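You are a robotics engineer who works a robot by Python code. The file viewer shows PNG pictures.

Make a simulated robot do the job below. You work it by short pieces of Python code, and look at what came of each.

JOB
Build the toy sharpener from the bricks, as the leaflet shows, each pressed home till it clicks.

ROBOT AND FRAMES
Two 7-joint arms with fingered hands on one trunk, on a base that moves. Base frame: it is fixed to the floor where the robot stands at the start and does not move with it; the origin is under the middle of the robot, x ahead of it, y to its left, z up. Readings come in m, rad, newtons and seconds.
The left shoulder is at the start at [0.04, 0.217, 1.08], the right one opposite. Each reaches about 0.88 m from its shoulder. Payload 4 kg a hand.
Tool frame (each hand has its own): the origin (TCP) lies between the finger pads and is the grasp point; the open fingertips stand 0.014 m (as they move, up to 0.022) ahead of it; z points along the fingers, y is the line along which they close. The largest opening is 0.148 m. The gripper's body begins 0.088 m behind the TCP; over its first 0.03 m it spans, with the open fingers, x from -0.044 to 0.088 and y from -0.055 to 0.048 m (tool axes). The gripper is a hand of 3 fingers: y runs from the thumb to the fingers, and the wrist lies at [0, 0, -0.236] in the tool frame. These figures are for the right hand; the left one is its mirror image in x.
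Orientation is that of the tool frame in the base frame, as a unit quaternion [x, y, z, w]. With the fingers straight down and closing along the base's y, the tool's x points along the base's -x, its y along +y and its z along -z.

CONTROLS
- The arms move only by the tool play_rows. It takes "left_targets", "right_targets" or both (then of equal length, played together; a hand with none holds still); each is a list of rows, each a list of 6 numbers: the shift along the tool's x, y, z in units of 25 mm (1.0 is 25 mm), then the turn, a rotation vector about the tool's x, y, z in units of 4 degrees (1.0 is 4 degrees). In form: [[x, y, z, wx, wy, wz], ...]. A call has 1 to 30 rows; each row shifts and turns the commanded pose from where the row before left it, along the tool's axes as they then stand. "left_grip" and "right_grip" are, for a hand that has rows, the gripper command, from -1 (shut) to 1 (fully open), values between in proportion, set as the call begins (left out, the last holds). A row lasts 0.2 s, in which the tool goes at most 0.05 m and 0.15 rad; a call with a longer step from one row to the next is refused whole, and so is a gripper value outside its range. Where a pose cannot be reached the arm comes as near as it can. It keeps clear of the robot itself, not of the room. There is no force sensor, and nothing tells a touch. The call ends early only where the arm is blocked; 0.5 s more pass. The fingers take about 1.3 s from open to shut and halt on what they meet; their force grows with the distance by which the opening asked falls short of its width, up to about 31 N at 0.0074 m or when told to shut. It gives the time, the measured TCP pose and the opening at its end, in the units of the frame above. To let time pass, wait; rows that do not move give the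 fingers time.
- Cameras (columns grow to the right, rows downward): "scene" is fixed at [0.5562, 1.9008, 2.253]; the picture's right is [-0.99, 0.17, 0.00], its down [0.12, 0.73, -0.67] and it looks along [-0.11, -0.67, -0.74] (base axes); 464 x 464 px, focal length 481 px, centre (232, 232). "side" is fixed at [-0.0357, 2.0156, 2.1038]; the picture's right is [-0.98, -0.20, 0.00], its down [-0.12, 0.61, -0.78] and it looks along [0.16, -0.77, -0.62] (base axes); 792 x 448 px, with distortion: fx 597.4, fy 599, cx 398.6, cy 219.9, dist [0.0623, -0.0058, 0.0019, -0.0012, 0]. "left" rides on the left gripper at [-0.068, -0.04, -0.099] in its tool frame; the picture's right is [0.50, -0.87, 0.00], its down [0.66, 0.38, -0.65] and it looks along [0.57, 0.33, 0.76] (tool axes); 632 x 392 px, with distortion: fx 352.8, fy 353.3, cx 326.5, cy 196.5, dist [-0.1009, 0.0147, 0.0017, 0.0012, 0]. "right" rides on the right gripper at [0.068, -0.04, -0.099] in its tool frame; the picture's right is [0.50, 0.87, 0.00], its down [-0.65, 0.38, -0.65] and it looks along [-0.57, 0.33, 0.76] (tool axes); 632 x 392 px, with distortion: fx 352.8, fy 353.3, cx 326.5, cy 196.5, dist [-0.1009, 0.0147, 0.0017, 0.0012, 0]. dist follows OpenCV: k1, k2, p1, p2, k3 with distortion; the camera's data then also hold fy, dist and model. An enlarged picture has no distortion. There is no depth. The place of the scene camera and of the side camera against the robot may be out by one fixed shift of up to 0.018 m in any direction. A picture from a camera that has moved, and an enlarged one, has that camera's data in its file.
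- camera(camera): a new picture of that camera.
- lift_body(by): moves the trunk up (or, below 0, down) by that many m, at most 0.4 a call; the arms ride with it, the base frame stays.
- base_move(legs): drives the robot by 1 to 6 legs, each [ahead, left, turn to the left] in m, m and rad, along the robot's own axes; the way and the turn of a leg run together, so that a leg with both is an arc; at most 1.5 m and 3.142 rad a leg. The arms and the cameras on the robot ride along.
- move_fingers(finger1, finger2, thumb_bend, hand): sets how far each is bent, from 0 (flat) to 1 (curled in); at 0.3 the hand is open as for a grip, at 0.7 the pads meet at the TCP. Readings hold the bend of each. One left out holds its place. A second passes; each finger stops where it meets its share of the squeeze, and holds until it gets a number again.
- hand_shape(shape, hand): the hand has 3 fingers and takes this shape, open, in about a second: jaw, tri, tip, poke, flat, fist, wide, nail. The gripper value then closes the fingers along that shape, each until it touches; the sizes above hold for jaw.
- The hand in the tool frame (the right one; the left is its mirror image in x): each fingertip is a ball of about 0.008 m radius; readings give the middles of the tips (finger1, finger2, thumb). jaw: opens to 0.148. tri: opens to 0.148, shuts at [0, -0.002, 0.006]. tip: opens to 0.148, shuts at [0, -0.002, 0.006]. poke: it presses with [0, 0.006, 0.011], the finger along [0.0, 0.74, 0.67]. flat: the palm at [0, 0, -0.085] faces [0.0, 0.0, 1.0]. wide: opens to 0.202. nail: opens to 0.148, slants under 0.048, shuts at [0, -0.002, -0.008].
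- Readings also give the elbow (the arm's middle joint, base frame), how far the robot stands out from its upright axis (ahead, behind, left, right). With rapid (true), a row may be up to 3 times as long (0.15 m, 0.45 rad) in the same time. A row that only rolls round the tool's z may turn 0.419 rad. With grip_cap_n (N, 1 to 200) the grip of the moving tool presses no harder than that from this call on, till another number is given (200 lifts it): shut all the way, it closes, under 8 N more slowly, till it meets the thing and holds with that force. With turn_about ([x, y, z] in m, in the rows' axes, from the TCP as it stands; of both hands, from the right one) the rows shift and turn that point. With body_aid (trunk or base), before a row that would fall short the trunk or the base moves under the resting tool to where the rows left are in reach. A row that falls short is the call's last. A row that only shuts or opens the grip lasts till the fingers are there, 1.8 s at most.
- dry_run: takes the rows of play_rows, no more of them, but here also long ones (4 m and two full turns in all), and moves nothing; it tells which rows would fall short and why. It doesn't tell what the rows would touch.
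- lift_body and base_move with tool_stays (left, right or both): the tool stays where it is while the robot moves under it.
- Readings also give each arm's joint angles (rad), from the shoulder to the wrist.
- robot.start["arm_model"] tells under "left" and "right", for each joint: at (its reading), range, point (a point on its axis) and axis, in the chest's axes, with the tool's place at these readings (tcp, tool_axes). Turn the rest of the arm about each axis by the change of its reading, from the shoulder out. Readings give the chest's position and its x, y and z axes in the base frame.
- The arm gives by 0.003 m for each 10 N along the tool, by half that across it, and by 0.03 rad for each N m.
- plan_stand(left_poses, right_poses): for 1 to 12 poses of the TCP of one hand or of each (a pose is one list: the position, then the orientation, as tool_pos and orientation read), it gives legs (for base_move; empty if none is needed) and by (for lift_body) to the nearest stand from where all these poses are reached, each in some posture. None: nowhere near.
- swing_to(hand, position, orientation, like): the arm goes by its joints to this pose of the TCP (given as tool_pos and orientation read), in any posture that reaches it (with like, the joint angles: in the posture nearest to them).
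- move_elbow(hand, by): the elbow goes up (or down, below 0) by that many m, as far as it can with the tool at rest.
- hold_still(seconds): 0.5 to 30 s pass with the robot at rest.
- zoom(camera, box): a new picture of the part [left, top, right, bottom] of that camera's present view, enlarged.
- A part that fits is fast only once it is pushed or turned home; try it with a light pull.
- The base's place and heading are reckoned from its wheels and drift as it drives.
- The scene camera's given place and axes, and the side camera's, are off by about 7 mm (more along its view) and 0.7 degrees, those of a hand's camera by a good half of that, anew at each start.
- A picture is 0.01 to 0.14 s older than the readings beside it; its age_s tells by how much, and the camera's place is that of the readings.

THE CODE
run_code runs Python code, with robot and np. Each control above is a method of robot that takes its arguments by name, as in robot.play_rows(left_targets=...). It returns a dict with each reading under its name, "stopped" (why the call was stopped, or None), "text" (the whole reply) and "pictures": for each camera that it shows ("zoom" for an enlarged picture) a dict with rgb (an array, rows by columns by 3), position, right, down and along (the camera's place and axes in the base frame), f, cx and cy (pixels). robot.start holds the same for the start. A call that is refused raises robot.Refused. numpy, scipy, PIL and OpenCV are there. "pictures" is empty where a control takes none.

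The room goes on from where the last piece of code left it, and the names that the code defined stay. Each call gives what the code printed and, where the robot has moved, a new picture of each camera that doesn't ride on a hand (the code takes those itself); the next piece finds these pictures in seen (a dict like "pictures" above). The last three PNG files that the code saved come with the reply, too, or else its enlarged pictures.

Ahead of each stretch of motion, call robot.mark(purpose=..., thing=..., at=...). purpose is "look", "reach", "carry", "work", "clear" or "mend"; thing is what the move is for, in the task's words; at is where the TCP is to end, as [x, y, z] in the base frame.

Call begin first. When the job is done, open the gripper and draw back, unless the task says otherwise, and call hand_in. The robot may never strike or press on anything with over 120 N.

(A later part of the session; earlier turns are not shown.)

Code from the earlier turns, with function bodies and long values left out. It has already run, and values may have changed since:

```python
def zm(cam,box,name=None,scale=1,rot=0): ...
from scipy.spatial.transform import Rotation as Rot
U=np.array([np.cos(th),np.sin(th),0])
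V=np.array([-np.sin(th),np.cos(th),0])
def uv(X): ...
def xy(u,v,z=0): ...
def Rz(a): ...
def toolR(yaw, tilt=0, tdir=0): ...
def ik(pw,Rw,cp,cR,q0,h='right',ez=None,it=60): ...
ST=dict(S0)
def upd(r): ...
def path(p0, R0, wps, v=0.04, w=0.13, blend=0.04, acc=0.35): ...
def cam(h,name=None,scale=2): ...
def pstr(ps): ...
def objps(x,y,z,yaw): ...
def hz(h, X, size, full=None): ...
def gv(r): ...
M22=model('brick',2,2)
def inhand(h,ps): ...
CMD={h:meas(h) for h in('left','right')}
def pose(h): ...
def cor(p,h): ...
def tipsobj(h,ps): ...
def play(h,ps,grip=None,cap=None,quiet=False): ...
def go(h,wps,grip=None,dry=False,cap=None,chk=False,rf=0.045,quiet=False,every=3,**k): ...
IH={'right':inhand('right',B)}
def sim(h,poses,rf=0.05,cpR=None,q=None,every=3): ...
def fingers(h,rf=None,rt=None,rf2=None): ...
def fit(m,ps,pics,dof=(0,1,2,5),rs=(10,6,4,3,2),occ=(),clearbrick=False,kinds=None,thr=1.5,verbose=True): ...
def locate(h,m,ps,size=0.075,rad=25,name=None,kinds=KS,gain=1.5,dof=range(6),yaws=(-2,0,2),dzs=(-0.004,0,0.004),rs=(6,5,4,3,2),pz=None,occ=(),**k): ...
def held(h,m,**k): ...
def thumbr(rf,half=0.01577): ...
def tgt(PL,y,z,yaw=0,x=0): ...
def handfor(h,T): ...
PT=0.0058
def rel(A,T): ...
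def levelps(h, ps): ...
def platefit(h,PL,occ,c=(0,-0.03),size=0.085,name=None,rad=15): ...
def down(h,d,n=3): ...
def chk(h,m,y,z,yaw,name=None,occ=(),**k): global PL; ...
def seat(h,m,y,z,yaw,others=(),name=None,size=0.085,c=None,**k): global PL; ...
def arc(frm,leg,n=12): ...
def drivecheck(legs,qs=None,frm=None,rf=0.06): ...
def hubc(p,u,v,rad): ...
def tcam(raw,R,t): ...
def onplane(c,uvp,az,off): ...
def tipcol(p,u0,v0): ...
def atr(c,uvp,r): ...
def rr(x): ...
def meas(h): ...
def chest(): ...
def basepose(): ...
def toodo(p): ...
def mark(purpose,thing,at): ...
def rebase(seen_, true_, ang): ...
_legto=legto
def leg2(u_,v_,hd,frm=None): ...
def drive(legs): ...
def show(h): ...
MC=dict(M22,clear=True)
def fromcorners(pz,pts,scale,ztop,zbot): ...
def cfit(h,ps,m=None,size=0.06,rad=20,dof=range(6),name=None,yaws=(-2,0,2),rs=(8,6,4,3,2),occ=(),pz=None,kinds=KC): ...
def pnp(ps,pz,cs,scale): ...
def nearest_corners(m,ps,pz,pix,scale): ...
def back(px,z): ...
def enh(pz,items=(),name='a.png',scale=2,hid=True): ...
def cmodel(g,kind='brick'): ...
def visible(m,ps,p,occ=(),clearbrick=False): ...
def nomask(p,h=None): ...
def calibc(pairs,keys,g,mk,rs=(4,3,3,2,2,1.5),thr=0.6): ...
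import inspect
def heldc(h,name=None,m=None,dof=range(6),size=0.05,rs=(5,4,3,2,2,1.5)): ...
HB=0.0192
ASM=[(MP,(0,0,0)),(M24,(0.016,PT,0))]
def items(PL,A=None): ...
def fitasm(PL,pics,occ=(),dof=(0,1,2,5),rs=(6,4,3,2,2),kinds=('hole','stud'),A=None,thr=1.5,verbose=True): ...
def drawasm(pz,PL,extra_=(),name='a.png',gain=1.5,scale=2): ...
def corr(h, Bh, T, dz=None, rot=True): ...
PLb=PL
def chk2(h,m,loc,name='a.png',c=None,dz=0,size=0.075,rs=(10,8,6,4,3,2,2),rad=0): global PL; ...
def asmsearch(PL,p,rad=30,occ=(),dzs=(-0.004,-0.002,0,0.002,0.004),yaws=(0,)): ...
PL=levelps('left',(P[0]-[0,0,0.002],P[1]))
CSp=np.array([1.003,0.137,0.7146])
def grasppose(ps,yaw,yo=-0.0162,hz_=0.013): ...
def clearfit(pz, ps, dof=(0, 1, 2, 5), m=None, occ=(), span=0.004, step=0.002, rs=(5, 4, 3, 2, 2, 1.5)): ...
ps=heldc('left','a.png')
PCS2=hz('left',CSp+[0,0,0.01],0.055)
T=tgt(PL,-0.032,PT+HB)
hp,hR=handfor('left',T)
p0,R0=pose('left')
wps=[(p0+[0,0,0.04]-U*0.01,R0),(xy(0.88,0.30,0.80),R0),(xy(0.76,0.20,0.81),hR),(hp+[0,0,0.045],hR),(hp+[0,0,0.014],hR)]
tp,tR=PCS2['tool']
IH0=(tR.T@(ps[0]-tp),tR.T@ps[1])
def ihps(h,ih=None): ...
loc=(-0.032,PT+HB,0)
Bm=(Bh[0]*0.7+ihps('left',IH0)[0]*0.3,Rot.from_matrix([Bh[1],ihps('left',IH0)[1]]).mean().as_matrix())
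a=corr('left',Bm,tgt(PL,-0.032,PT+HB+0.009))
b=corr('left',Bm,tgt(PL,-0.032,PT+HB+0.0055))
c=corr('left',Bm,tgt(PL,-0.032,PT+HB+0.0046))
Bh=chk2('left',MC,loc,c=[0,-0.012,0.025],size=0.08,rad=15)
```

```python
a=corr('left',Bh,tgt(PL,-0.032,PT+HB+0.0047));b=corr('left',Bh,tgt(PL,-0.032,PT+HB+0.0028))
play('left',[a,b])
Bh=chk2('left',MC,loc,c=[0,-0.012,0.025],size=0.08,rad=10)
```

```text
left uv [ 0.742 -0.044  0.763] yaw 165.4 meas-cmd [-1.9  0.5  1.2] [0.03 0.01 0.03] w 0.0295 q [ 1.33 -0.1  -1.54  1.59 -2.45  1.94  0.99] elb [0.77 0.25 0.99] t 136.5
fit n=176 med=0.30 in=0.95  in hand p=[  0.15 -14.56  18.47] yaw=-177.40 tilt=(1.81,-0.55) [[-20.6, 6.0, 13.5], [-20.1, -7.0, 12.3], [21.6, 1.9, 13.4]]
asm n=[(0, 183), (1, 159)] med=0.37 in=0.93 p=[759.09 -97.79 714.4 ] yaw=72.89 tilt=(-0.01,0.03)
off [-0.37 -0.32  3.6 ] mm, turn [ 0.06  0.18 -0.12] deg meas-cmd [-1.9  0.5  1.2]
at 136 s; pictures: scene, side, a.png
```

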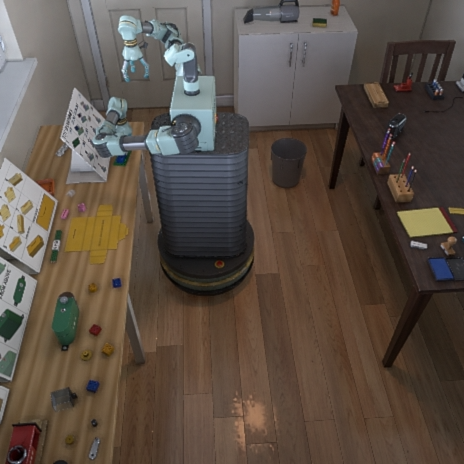

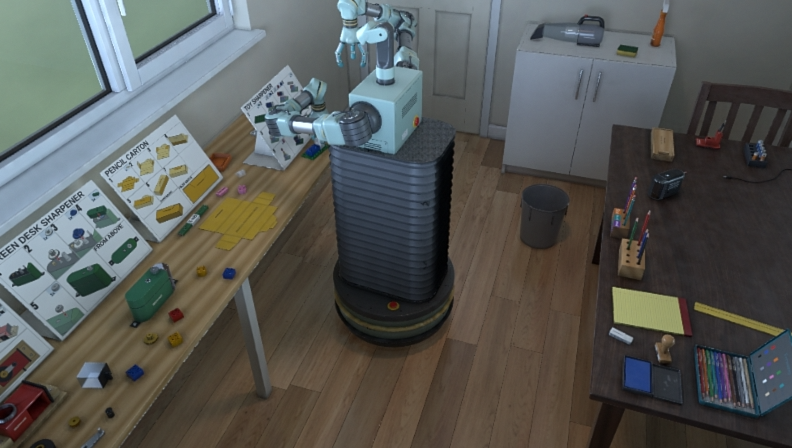

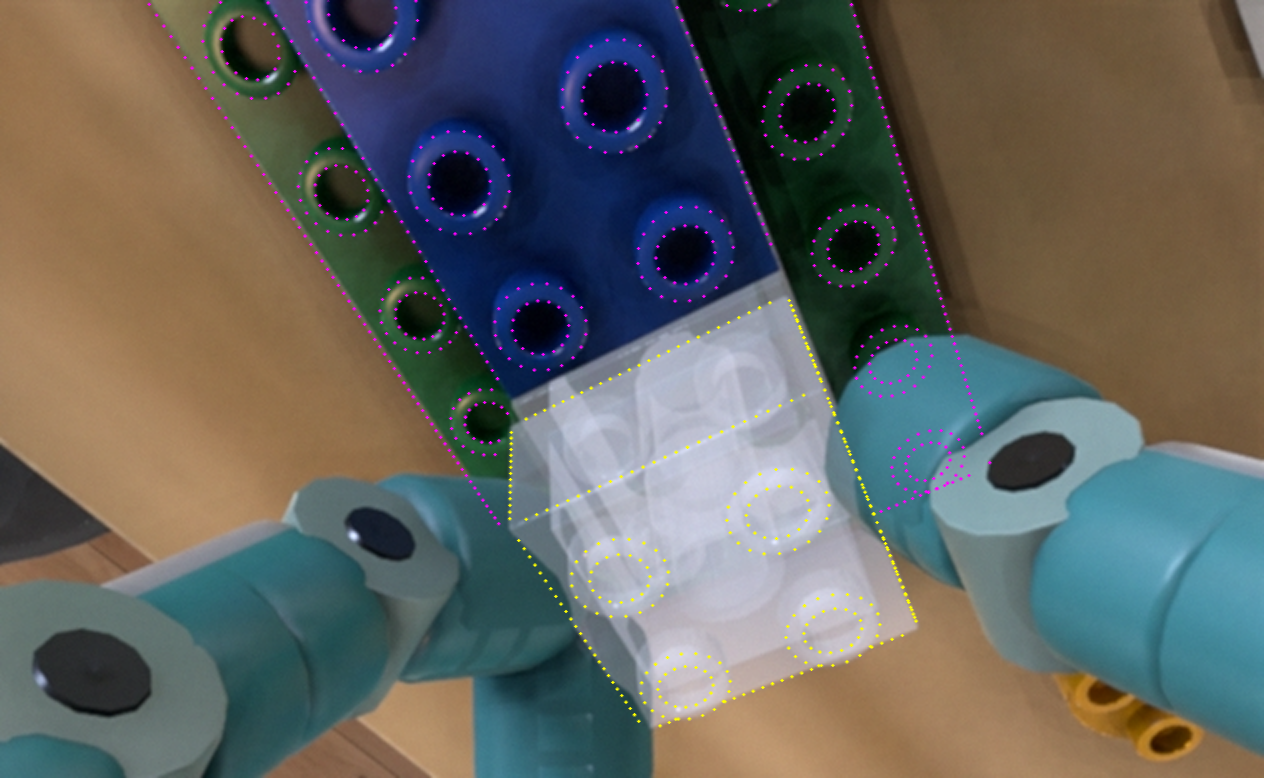

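```python
def presspull(h,m,loc,Bh,depth=0.0118,cap=20,up=0.0015,thing='brick',pull=True):
    global PLb
    p0,R0=pose(h);d=PL[1].T@(Bh[0]-tgt(PL,*loc)[0]);sh=-PL[1]@[d[0],d[1],0]*0.7;PLb=PL
    mark('work',thing,p0-[0,0,d[2]])
    rows=[(p0+sh-[0,0,depth*t],R0) for t in (0.25,0.5,0.78,1.0,1.0)]
    r=play(h,rows,grip=-1,cap=cap,quiet=True);print('pressed: meas-cmd',((meas(h)[0]-CMD[h][0])*1000).round(1),ST[h+'_bend'])
    presspull.pz=hz(h,PL[0]+PL[1]@[0,loc[0],loc[1]+0.002],0.075)
    if pull: play(h,[(p0+sh-[0,0,z],R0) for z in (depth*0.6,d[2]+0.001,d[2]-up)])
def pullchk(h,m,loc,dz=0.0015,c=None,size=0.08):
    P=levelps(h,(PLb[0]+[0,0,dz],PLb[1]));pz=hz(h,P[0]+P[1]@(c if c is not None else [0,loc[0]*0.5,loc[1]+0.008]),size);oc=[(m,tgt(P,*loc))]
    P=fitasm(asmsearch(P,pz,20,oc),[pz],occ=oc,dof=range(6));print('plate rose by %.2f mm'%((P[0][2]-PLb[0][2])*1000))
    T=tgt(P,*loc);pullchk.pz=pz
    if m.get('clear'): enh(nomask(pz),[(m,T)],'a.png',2)
    else:
        B=locate(h,m,T,pz=pz,rad=0,occ=items(P),verbose=False);print('brick',fit.txt,rel(B,T));drawasm(pz,P,[(m,T)])
    return P
presspull('left',MC,loc,Bh,thing='second clear 2x2 brick')
P=pullchk('left',MC,loc)
```

```text
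pressed: meas-cmd [-1.5  0.3  8. ] [0.71, 0.7, 0.55]
left uv [ 0.743 -0.044  0.76 ] yaw 165.6 meas-cmd [-1.2 -0.2  0.6] [0.05 0.18 0.19] w 0.03 q [ 1.33 -0.1  -1.55  1.59 -2.45  1.94  0.99] elb [0.76 0.25 0.99] t 138.6
asm n=[(0, 186), (1, 169)] med=0.30 in=0.93 p=[758.71 -97.46 716.71] yaw=73.17 tilt=(-0.57,-0.13)
plate rose by 2.31 mm
at 139 s; pictures: scene, side, a.png
```

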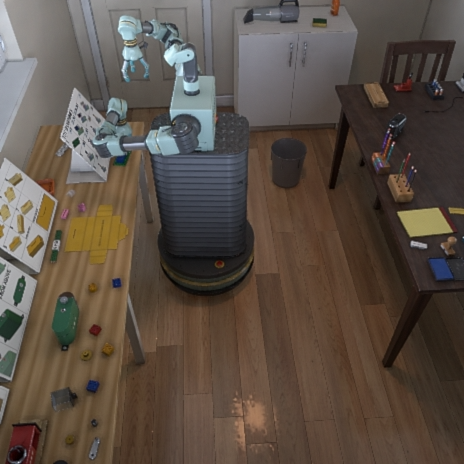

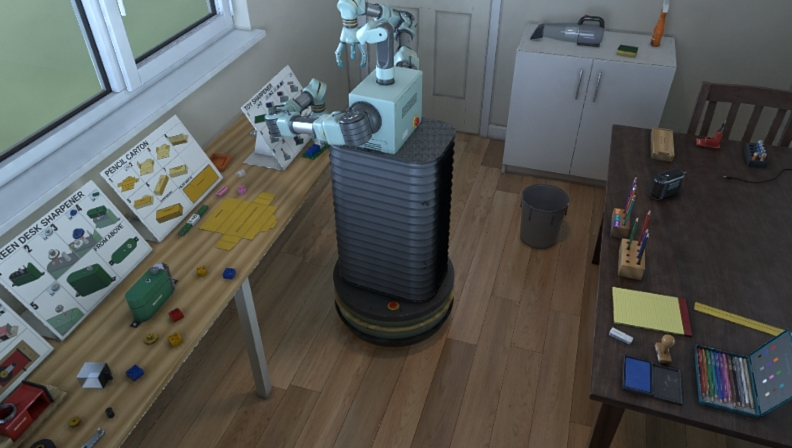

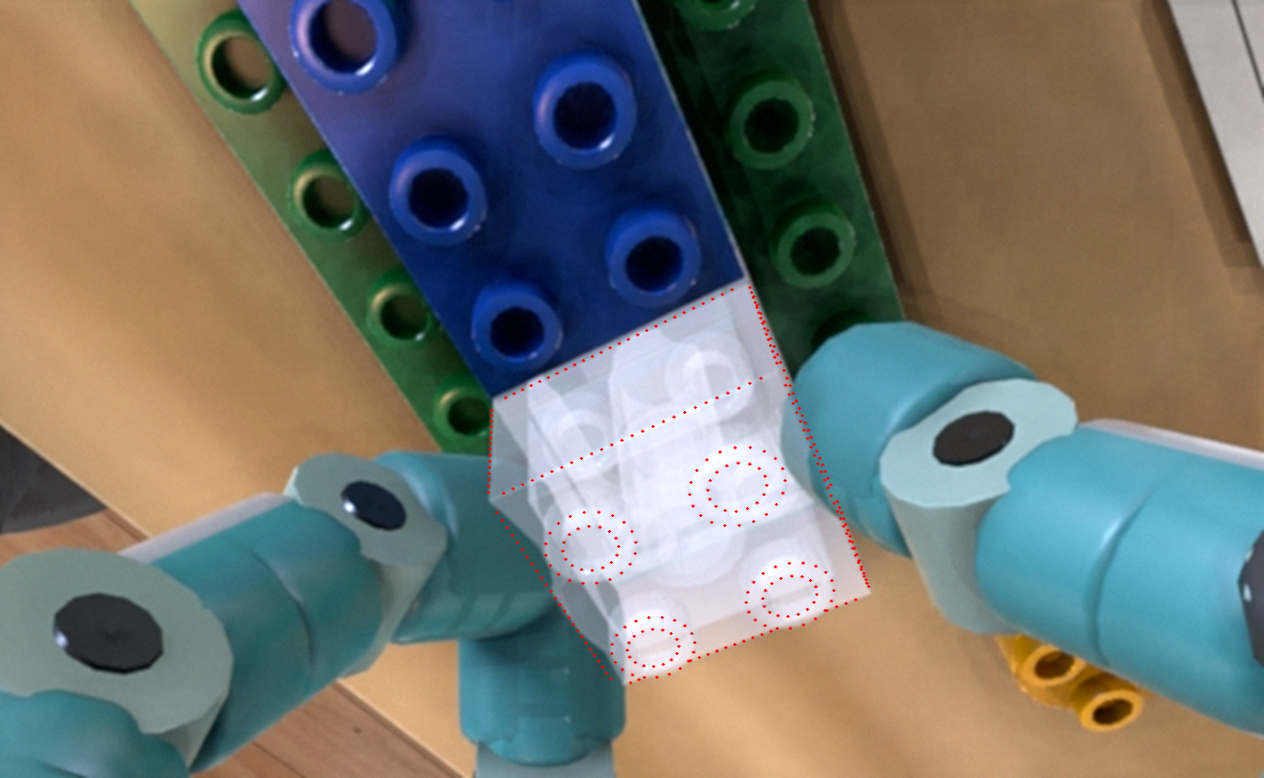

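```python
ASM.append((MC,loc))
print({k:v for k,v in ST.items() if 'stand' in k or 'out' in k})
zm('scene',[40,260,150,410],'a.png',2)
zm('side',[60,240,260,400],'b.png',2)
BB=objps(0.884,1.122,0.7146,66);RD=objps(0.879,0.905,0.7146,55);print(uv(BB[0]),uv(RD[0]),uv(np.r_[basepose()[:2],0]),np.degrees(basepose()[2])+6.2)
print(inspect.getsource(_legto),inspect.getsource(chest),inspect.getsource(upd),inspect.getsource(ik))
```

```text
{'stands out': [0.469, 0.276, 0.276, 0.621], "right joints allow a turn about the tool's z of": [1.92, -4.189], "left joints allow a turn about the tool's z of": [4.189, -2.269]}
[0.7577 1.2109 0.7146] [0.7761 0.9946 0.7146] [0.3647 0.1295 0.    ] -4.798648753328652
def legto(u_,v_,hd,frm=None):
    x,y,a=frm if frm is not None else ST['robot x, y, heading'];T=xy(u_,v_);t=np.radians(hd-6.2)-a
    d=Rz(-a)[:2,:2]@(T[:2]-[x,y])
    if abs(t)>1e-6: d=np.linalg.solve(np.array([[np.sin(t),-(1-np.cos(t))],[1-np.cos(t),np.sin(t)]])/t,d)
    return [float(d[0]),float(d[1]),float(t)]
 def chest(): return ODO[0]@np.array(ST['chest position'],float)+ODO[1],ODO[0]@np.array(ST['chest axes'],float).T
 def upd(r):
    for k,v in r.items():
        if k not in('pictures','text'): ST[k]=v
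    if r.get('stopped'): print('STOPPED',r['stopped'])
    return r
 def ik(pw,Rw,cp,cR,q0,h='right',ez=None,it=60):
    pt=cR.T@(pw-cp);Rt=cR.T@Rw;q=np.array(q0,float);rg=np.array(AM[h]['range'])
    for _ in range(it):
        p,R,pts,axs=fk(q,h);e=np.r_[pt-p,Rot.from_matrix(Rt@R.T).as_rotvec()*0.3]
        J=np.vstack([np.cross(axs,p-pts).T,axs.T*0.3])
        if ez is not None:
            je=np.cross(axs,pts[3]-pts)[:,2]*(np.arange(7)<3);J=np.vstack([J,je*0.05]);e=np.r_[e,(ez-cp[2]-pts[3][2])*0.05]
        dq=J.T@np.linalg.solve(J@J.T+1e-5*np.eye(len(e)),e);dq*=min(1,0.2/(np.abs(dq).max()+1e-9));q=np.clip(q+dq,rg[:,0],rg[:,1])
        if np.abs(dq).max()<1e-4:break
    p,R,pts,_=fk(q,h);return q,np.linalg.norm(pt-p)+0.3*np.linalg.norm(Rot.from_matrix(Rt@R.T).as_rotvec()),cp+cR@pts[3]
at 139 s; pictures: a.png, b.png
```

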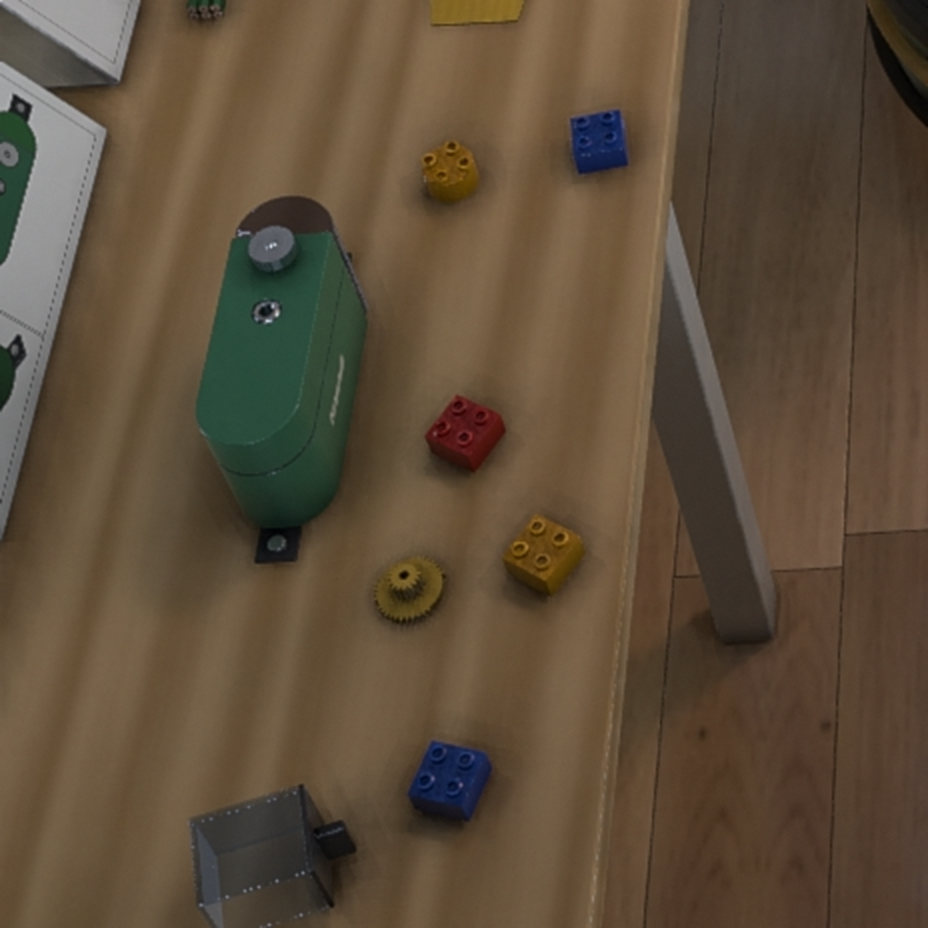

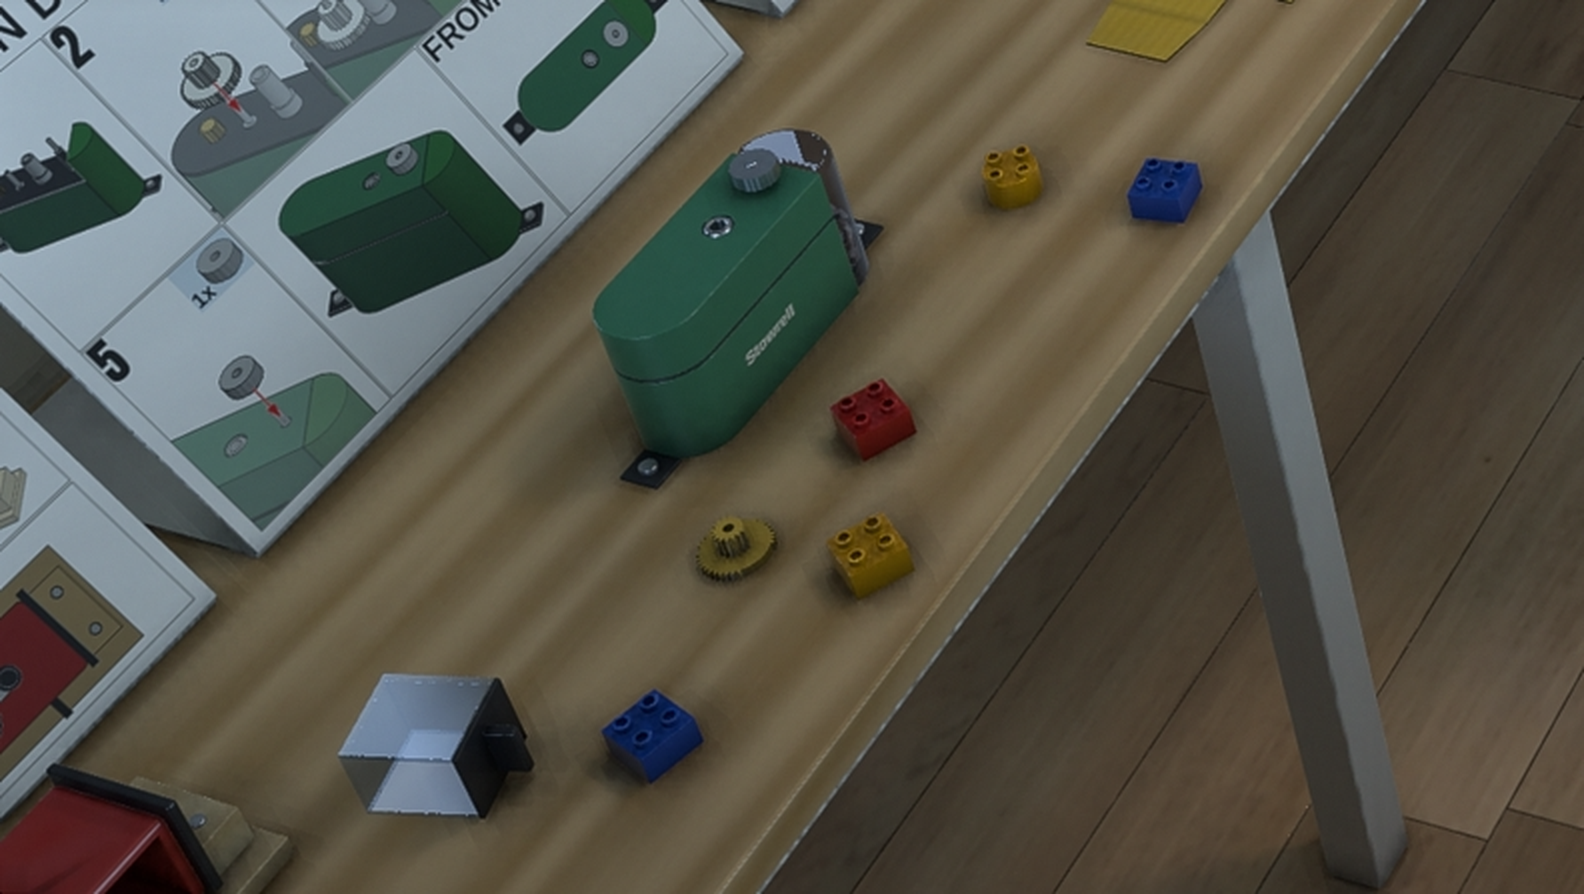

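```python
def release(h,rt=0.044,dn=0.0023,thing='brick'):
    p0,R0=pose(h);mark('clear',thing,p0-[0,0,dn])
    if dn: down(h,dn,1)
    fingers(h,None,rt)
def away(h,wps,side=0.003,up=0.012,**k):
    p0,R0=pose(h);a=(p0+R0[:,1]*side+[0,0,up],R0)
    return play(h,path(p0,R0,[a],v=0.01,acc=0.6)+path(*a,wps,blend=k.pop('blend',0.03),acc=0.45,**k))
release('left',thing='second clear 2x2 brick')
pz=hz('left',PLb[0]+PLb[1]@[0.0,-0.015,0.03],0.08)
PL=fitasm(asmsearch(levelps('left',PLb),pz,15),[pz])
trav=xy(0.775,0.47,0.835)
mark('reach','blue 2x2 brick',trav)
p0,R0=pose('left')
away('left',[(p0+R0[:,1]*0.003+[0,0,0.05],R0),(xy(0.755,0.2,0.83),toolR(160)),(trav,toolR(156))])
legs=[leg2(0.33,0.87,-4.8)];print(legs);drivecheck(legs,frm=basepose())
```

```text
t 140.3 w 0.0364 [0.7, 0.69, 0.5] [[-6.9, 5.7, 4.5], [7.6, 5.8, 7.0], [-0.4, -46.3, 6.2]] []
asm n=[(0, 196), (1, 162)] med=0.32 in=0.92 p=[761.78 -98.6  714.76] yaw=73.47 tilt=(-0.17,0.05)
left uv [0.774 0.472 0.835] yaw 155.8 meas-cmd [-0.7  1.7  0.5] [ 0.03  0.16 -0.21] w 0.0359 q [ 1.53  1.3  -1.54  2.13 -2.2   1.91 -0.01] elb [0.58 0.67 1.08] t 144.7
[[-0.09651215175656398, 0.734884007342056, -2.3583703421620195e-05]]
end [0.33 0.87 0.  ] -4.8 base centre to bench >= 0.303 arms (0.032, 'green', 'Ttip', 'left')
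at 145 s; pictures: scene, side, 410_zoom.png
```

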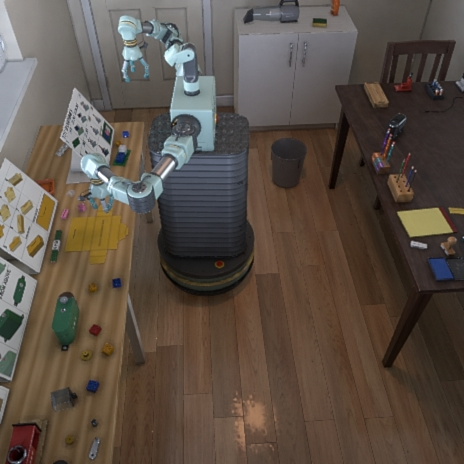

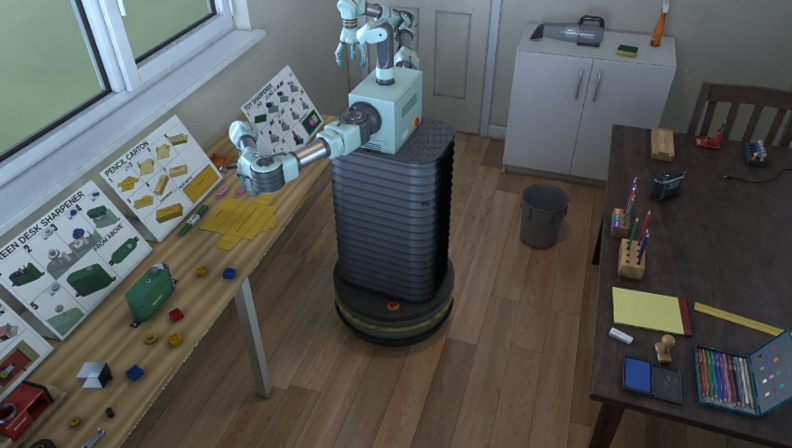

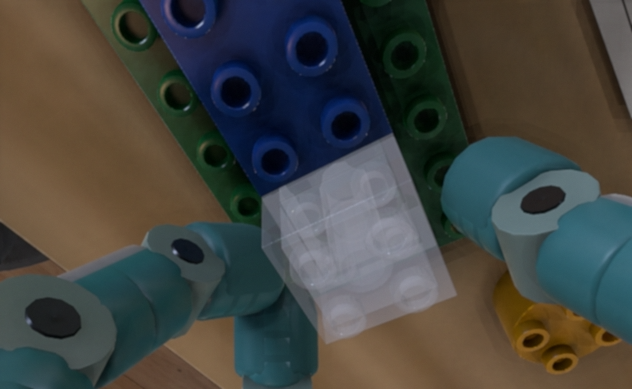

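```python
mark('reach','blue 2x2 brick',pose('left')[0]+U*-0.035+V*0.74)
drive(legs)
p=cor(cam('left'),'left');enh(p,[(M22,BB),(M22,RD)],'a.png',2)
```

```text
base [0.322 0.889 0.   ] -3.9 [] t 149.2
at 149 s; pictures: scene, side, a.png
```

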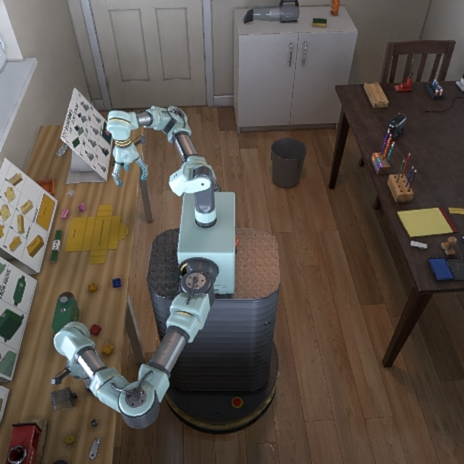

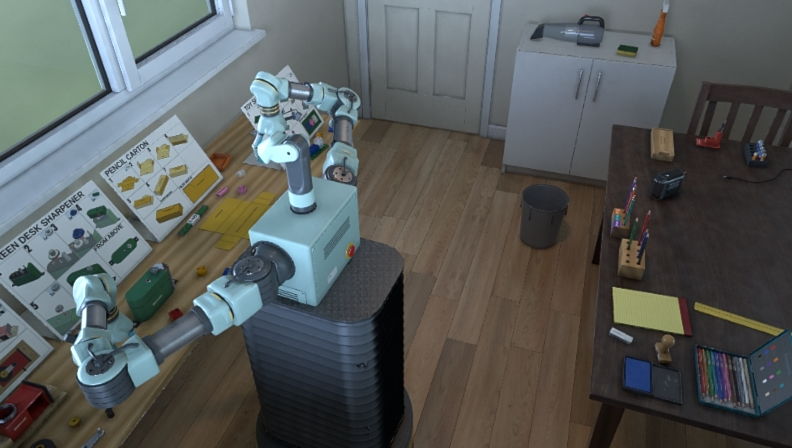

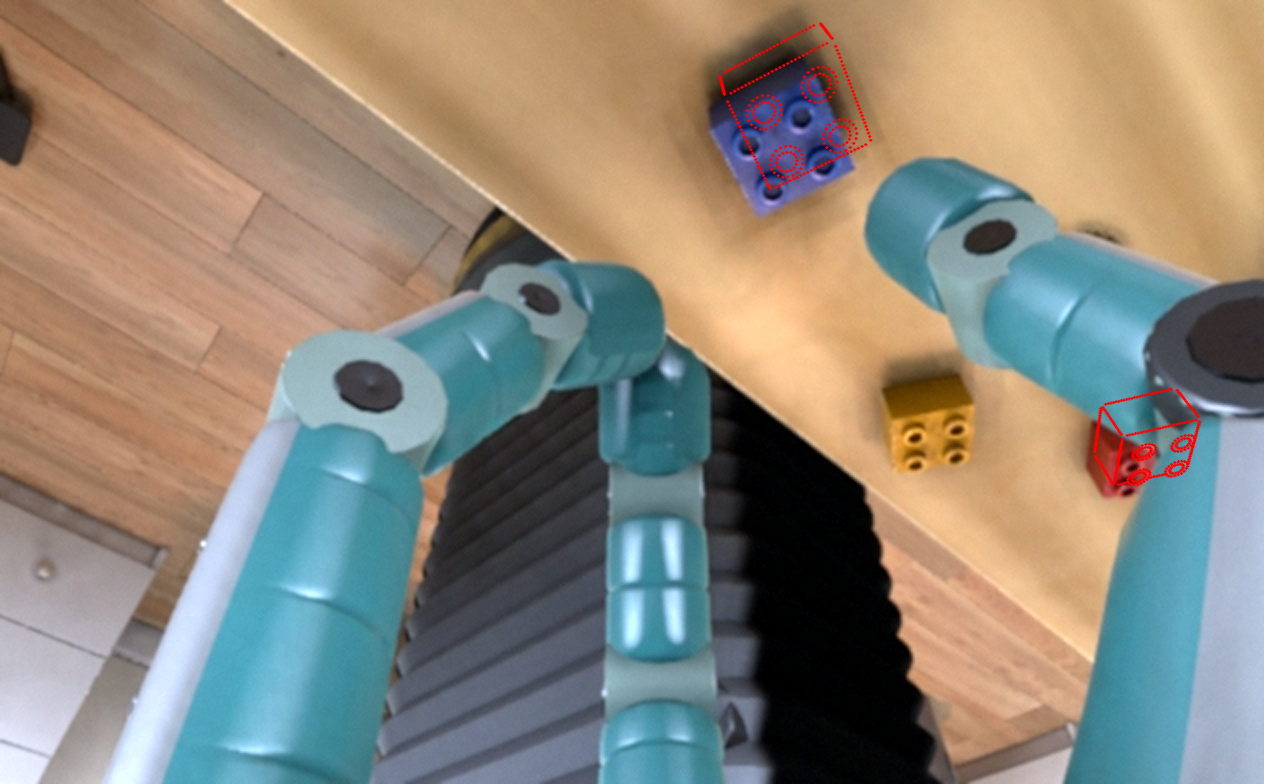

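```python
B=locate('left',M22,levelps('left',BB),size=0.09,rad=60,yaws=(-8,-4,0,4,8),dzs=(0,),dof=(0,1,2,5),name='b.png')
def yawof(ps): return np.degrees(np.arctan2(ps[1][1,1],ps[1][0,1]))
def nearyaw(ps,y0): y=yawof(ps);return y+90*np.round((y0-y)/90)
g,gR=grasppose((np.r_[B[0][:2],0.7146],B[1]),nearyaw(B,156),yo=-0.0165)
mark('reach','blue 2x2 brick',g)
go('left',[(g+[0,0,0.05],gR),(g+[0,0,0.022],gR)],v=0.03,blend=0.02,chk=True,rf=(0.0085,0.046),every=100)
B=locate('left',M22,levelps('left',B),size=0.06,rad=30,dof=(0,1,2,5),name='a.png')
```

```text
fit n=126 med=0.30 in=0.93 p=[ 874.61 1118.67  713.66] yaw=67.34 tilt=(-0.16,0.03)
0 [0.729 1.231 0.826] [ 1.5   1.27 -1.54  2.12 -2.21  1.88  0.03] 0.0 [0.54 1.43 1.07] [(0.097, 'table', 'Ttip'), (0.165, 'green', 'Tknuck'), (0.272, 'leaf2', 'Tdist')]
4 [0.733 1.211 0.756] [ 1.33  1.19 -1.58  2.09 -2.28  1.7   0.18] 0.0 [0.56 1.42 1.04] [(0.027, 'table', 'Ttip'), (0.138, 'green', 'Tknuck'), (0.241, 'leaf2', 'Tknuck')]
worst (0.138, 'green', 'Tknuck', 3)
Traceback (most recent call last):
  File "code30", line 33, in go
    return play(h,ps,grip,cap,quiet)
  File "code30", line 26, in play
    if not quiet:show(h)
                 ~~~~^^^
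  File "code82", line 21, in show
    p,R=meas(h);c,cR=CMD[h];print(h,'uv',uv(p).round(3),'yaw %.1f'%yawof(R),'meas-cmd',((p-c)*1000).round(1),np.degrees(Rot.from_matrix(R@cR.T).as_rotvec()).round(2),'w',ST[h+'_width'],'q',np.round(ST[h+'_joint angles'],2),'elb',uv(ODO[0]@ST[h+'_elbow']+ODO[1]).round(2),'t',ST['clock'])
                                                                   ~~~~~^^^
  File "code117", line 2, in yawof
    def yawof(ps): return np.degrees(np.arctan2(ps[1][1,1],ps[1][0,1]))
                                                ~~~~~^^^^^
IndexError: too many indices for array: array is 1-dimensional, but 2 were indexed
at 151 s; pictures: scene, side, b.png
```

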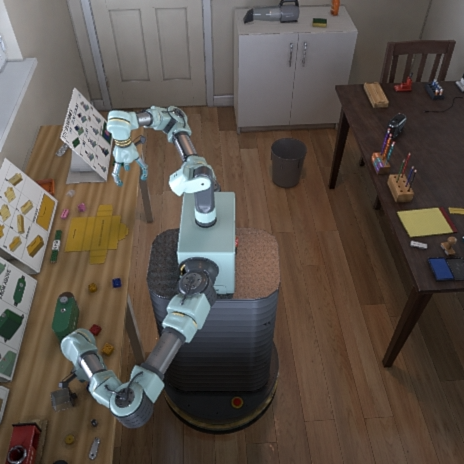

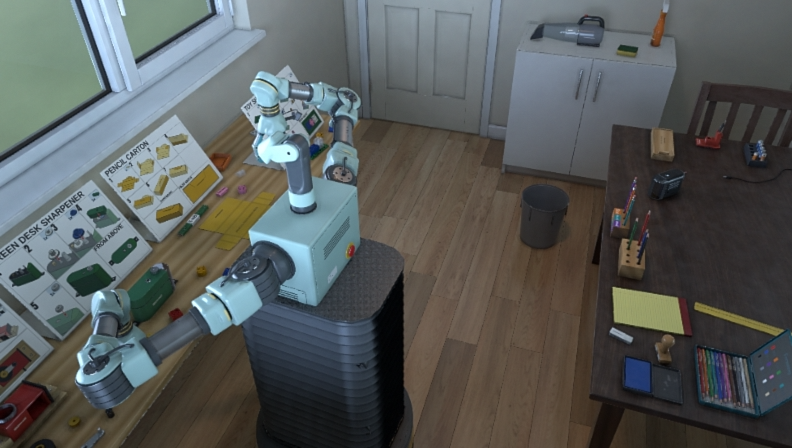

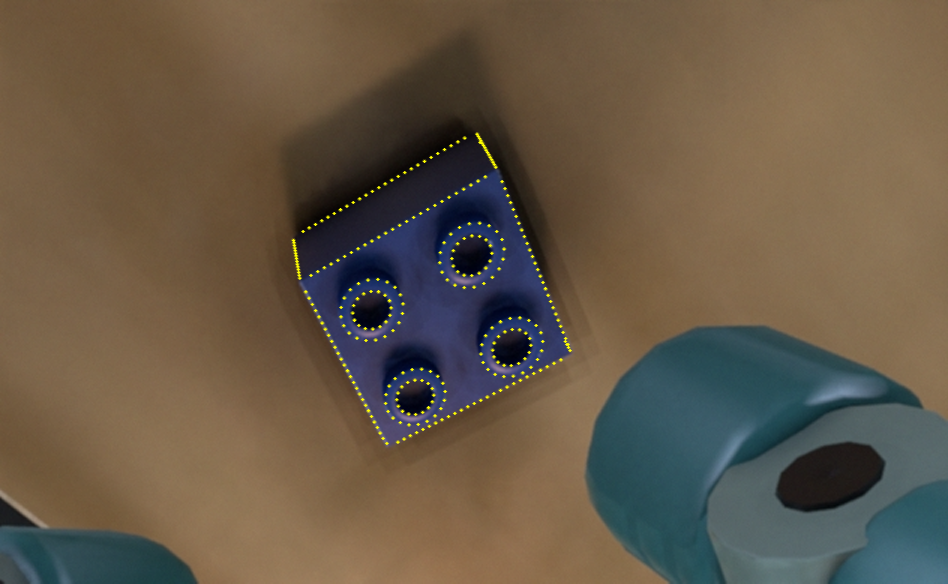

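```python
def yawof(x):
    R=x[1] if isinstance(x,tuple) else np.array(x);return np.degrees(np.arctan2(R[1,1],R[0,1]))%360
show('left')
B=locate('left',M22,levelps('left',B),size=0.06,rad=30,dof=(0,1,2,5),name='b.png')
g,gR=grasppose(B,nearyaw(B,156),yo=-0.0162)
go('left',[(g+[0,0,0.012],gR),(g,gR)],v=0.011,blend=0.004)
B=locate('left',M22,levelps('left',B),size=0.055,rad=30,dof=(0,1,2,5),name='a.png');print(pstr(inhand('left',B)),tipsobj('left',B).tolist())
```

```text
left uv [0.732 1.216 0.759] yaw 157.7 meas-cmd [0.1 4.9 3.1] [0.13 0.22 0.35] w 0.0359 q [ 1.33  1.21 -1.57  2.11 -2.28  1.71  0.17] elb [0.55 1.43 1.04] t 150.8
fit n=161 med=0.44 in=0.80 p=[ 875.44 1121.86  713.37] yaw=67.20 tilt=(-0.22,0.13)
left uv [0.732 1.222 0.734] yaw 157.6 meas-cmd [-0.8  7.2  1.6] [0.13 0.22 0.4 ] w 0.0359 q [ 1.28  1.21 -1.58  2.08 -2.3   1.65  0.18] elb [0.55 1.42 1.03] t 152.4
fit n=153 med=0.40 in=0.85 p=[ 876.43 1119.94  714.2 ] yaw=66.04 tilt=(-0.22,0.13)
p=[  1.38 -17.86  18.17] yaw=181.16 tilt=(-0.04,0.25) [[-23.7, 7.8, 13.8], [-23.5, -6.7, 11.3], [27.4, 1.5, 12.2]]
at 152 s; pictures: scene, side, b.png, a.png
```

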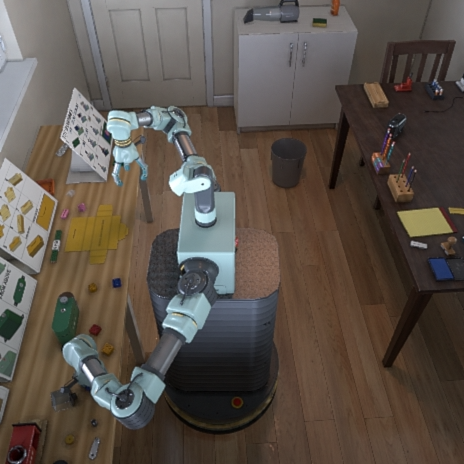

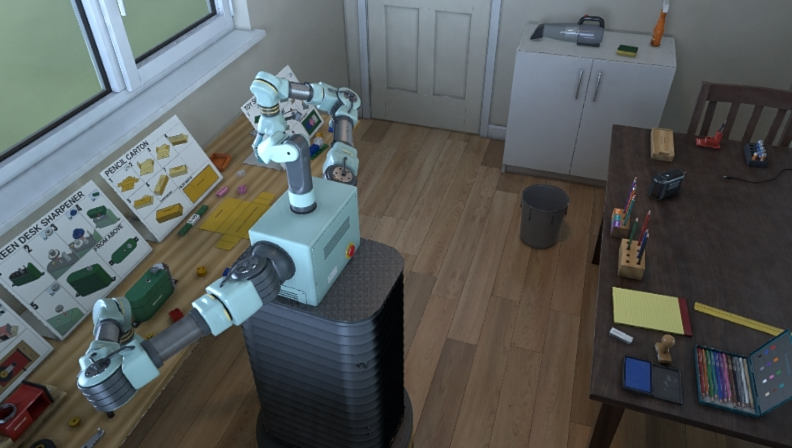

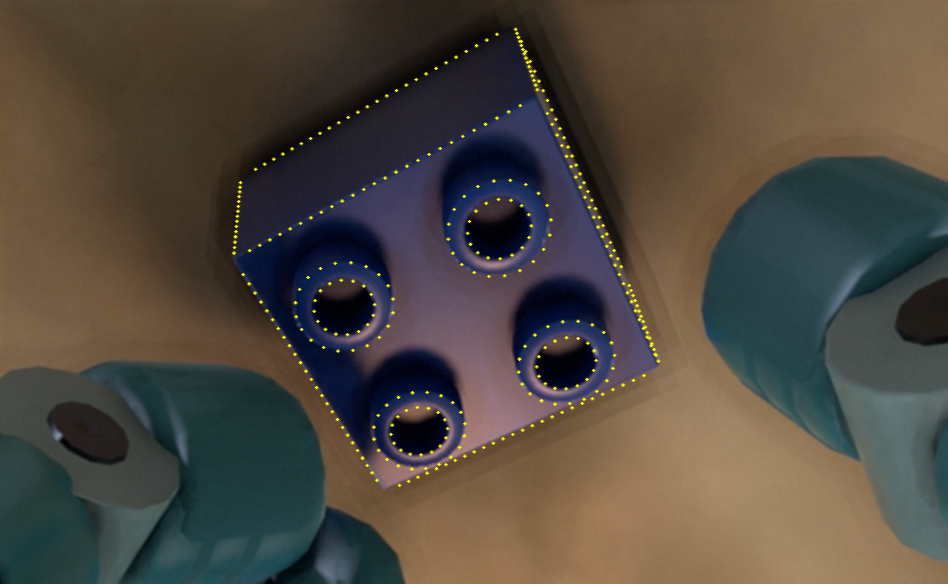

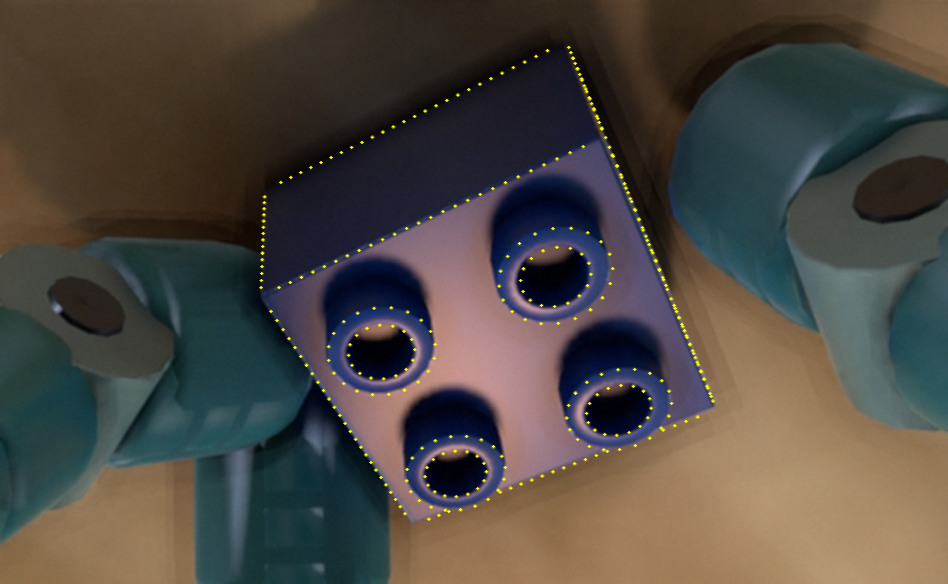

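```python
def take(h,B,thing,at,lift=0.008,rt=None):
    fingers(h,None,rt or thumbr(0.0085)-0.0047)
    mark('carry',thing,at);p0,R0=pose(h)
    play(h,[(p0,R0),(p0,R0),(p0+[0,0,lift*0.35],R0),(p0+[0,0,lift],R0)],grip=-1,cap=12,quiet=True)
    ih=(R0.T@(B[0]-p0),R0.T@B[1]);IH[h]=(np.array([ih[0][0]*0.5,-0.0146,ih[0][2]]),ih[1])
travL=xy(0.70,1.24,0.84)
take('left',B,'blue 2x2 brick',travL)
Bh=held('left',M22,size=0.055,rad=25,name='a.png');print(ST['left_bend'])
```

```text
t 154.4 w 0.0283 [0.68, 0.67, 0.56] [[-7.0, 11.6, 6.6], [6.3, 11.9, 7.8], [-0.3, -31.7, 4.7]] []
fit n=136 med=0.32 in=0.87 p=[ 872.52 1122.02  722.49] yaw=65.29 tilt=(-0.30,-0.11)
  in hand p=[  0.98 -13.45  17.88] yaw=181.91 tilt=(0.21,0.24) tips [[-20.2, 6.3, 12.8], [-21.6, -5.0, 12.1], [21.2, 2.5, 12.0]]
[0.7, 0.7, 0.56]
at 156 s; pictures: scene, side, a.png
```

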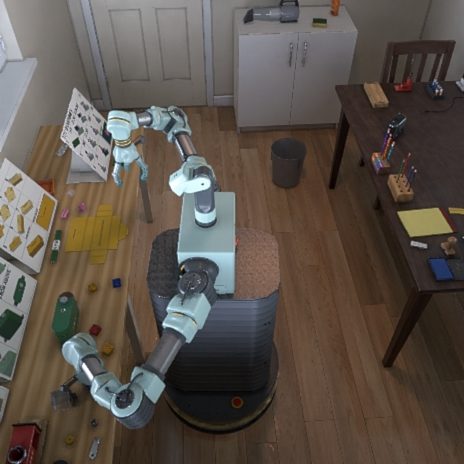

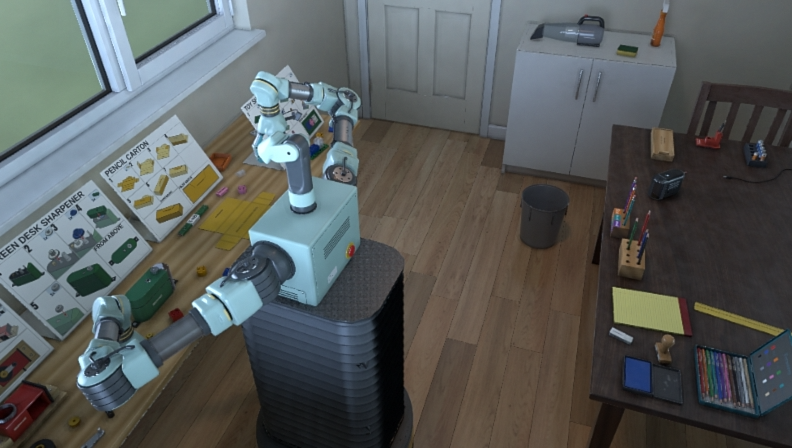

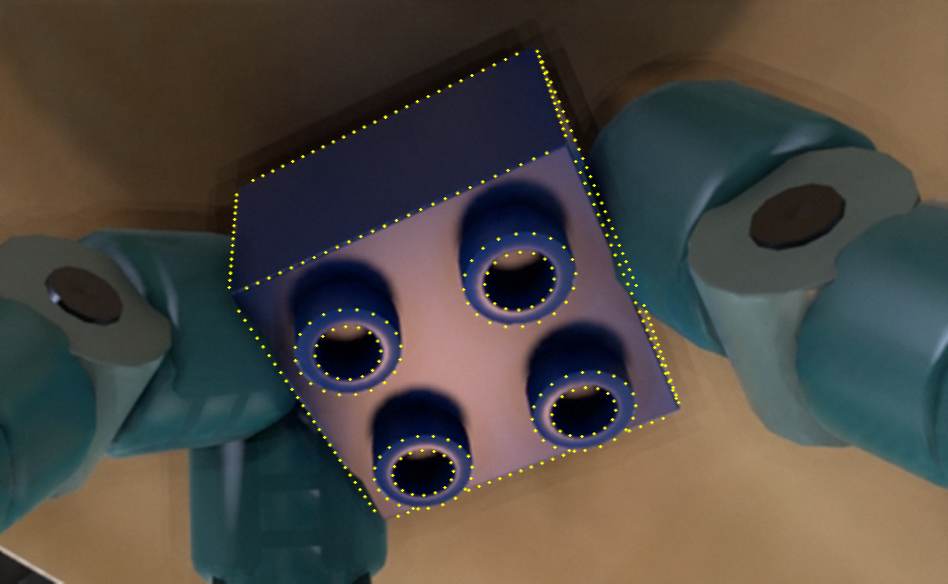

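```python
p0,R0=pose('left')
go('left',[(p0+[0,0,0.05],R0),(travL,toolR(160))])
RD=objps(0.871,0.904,0.7146,55)
g,gR=grasppose(RD,145,yo=-0.0162)
p0,R0=pose('right');print(uv(p0),yawof(R0))
wps=[(xy(0.70,0.80,0.90),toolR(130)),(g+[0,0,0.10]-U*0.015,gR),(g+[0,0,0.05]-U*0.01,gR),(g,gR)]
q=sim('right',path(p0,R0,wps),(0.0085,0.046),every=2)
```

```text
left uv [0.697 1.247 0.841] yaw 160.2 meas-cmd [-2.5  7.1  0.8] [0.   0.   0.24] w 0.0276 q [ 1.5   1.37 -1.48  2.23 -2.21  1.93  0.06] elb [0.5  1.45 1.07] t 157.0
[0.6309 0.5134 1.0409] 102.11918536999842
0 [0.634 0.526 1.035] [ 2.01  1.2  -1.4   2.11 -2.15  2.58  1.14] 0.0 [0.47 0.33 1.15] [(0.306, 'table', 'Ttip'), (0.403, 'green', 'Fdist'), (0.431, 'leaf', 'Tknuck')]
2 [0.648 0.585 1.006] [ 1.84  1.06 -1.29  2.2  -2.07  2.43  1.36] 0.0 [0.52 0.36 1.14] [(0.276, 'table', 'Ttip'), (0.339, 'green', 'Fdist'), (0.442, 'leaf', 'elbow')]
4 [0.665 0.655 0.971] [ 1.71  0.86 -1.25  2.24 -2.08  2.32  1.53] 0.0 [0.59 0.4  1.12] [(0.242, 'table', 'Ttip'), (0.269, 'green', 'Fdist'), (0.402, 'leaf', 'elbow')]
6 [0.682 0.725 0.937] [ 1.63  0.64 -1.29  2.21 -2.15  2.25  1.61] 0.0 [0.64 0.46 1.1 ] [(0.205, 'green', 'Fdist'), (0.208, 'table', 'Ttip'), (0.378, 'leaf2', 'Ttip')]
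8 [0.699 0.796 0.903] [ 1.57  0.44 -1.36  2.11 -2.23  2.18  1.62] 0.0 [0.68 0.52 1.08] [(0.143, 'green', 'Ttip'), (0.174, 'table', 'Ttip'), (0.344, 'leaf2', 'Ttip')]
10 [0.714 0.87  0.877] [ 1.54  0.24 -1.42  1.95 -2.28  2.13  1.59] 0.0 [0.7  0.59 1.07] [(0.099, 'green', 'Ttip'), (0.148, 'table', 'Ttip'), (0.315, 'leaf2', 'Ttip')]
12 [0.728 0.944 0.852] [ 1.51  0.03 -1.47  1.73 -2.31  2.06  1.51] 0.0 [0.71 0.67 1.06] [(0.074, 'green', 'Ttip'), (0.123, 'table', 'Ttip'), (0.289, 'leaf2', 'Ttip')]
14 [0.741 0.998 0.812] [ 1.46 -0.11 -1.53  1.52 -2.34  1.98  1.42] 0.0 [0.71 0.72 1.04] [(0.046, 'green', 'Tknuck'), (0.083, 'table', 'Ttip'), (0.259, 'leaf2', 'Tdist')]
16 [0.751 1.001 0.747] [ 1.34 -0.13 -1.59  1.43 -2.39  1.88  1.4 ] 0.0 [0.7  0.73 1.  ] [(0.018, 'table', 'Ttip'), (0.024, 'green', 'Tknuck'), (0.225, 'leaf2', 'Tknuck')]
17 [0.754 1.001 0.734] [ 1.32 -0.13 -1.6   1.4  -2.41  1.85  1.39] 0.0 [0.7  0.73 0.99] [(0.005, 'table', 'Ttip'), (0.022, 'green', 'Tknuck'), (0.219, 'leaf2', 'Tknuck')]
worst (0.022, 'green', 'Tknuck', 17)
at 157 s; pictures: scene, side
```

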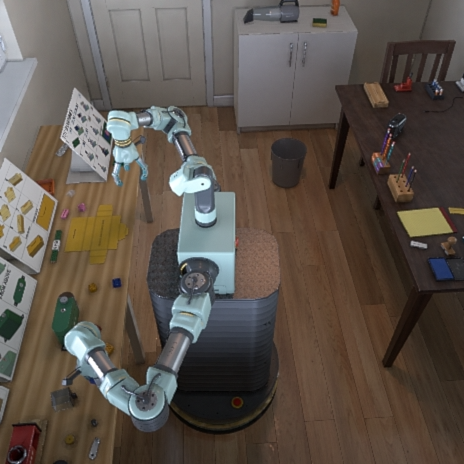

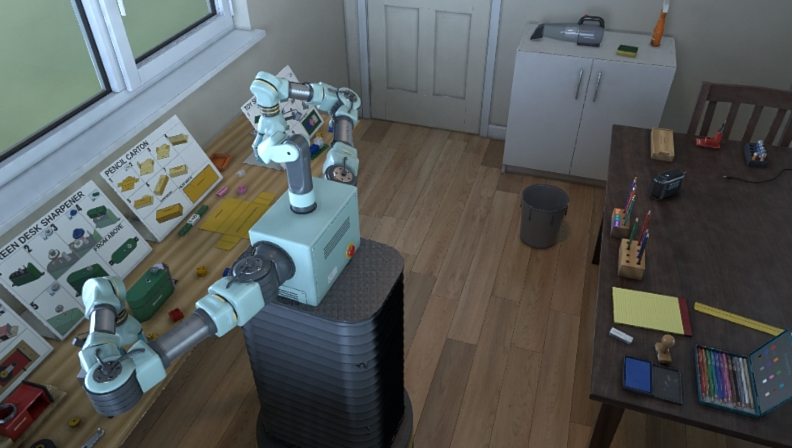

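```python
hov=g+[0,0,0.04]-U*0.012
mark('reach','red 2x2 brick',g)
go('right',[wps[0],wps[1],(hov,gR)],grip=gv(0.044),v=0.045)
p=cor(cam('right'),'right');enh(p,[(M22,RD)],'a.png',2)
R_=locate('right',M22,levelps('right',RD),size=0.08,rad=70,yaws=(-8,-4,0,4,8),dzs=(0,),dof=(0,1,2,5),name='b.png')
```

```text
right uv [0.742 1.006 0.774] yaw 145.4 meas-cmd [0.5 5.2 0.8] [-0.05  0.1   0.41] w 0.0712 q [ 1.38 -0.13 -1.56  1.5  -2.4   1.94  1.42] elb [0.71 0.73 1.01] t 161.6
fit n=140 med=0.25 in=0.95 p=[870.76 906.48 713.63] yaw=54.61 tilt=(-0.10,-0.05)
at 162 s; pictures: scene, side, a.png, b.png
```

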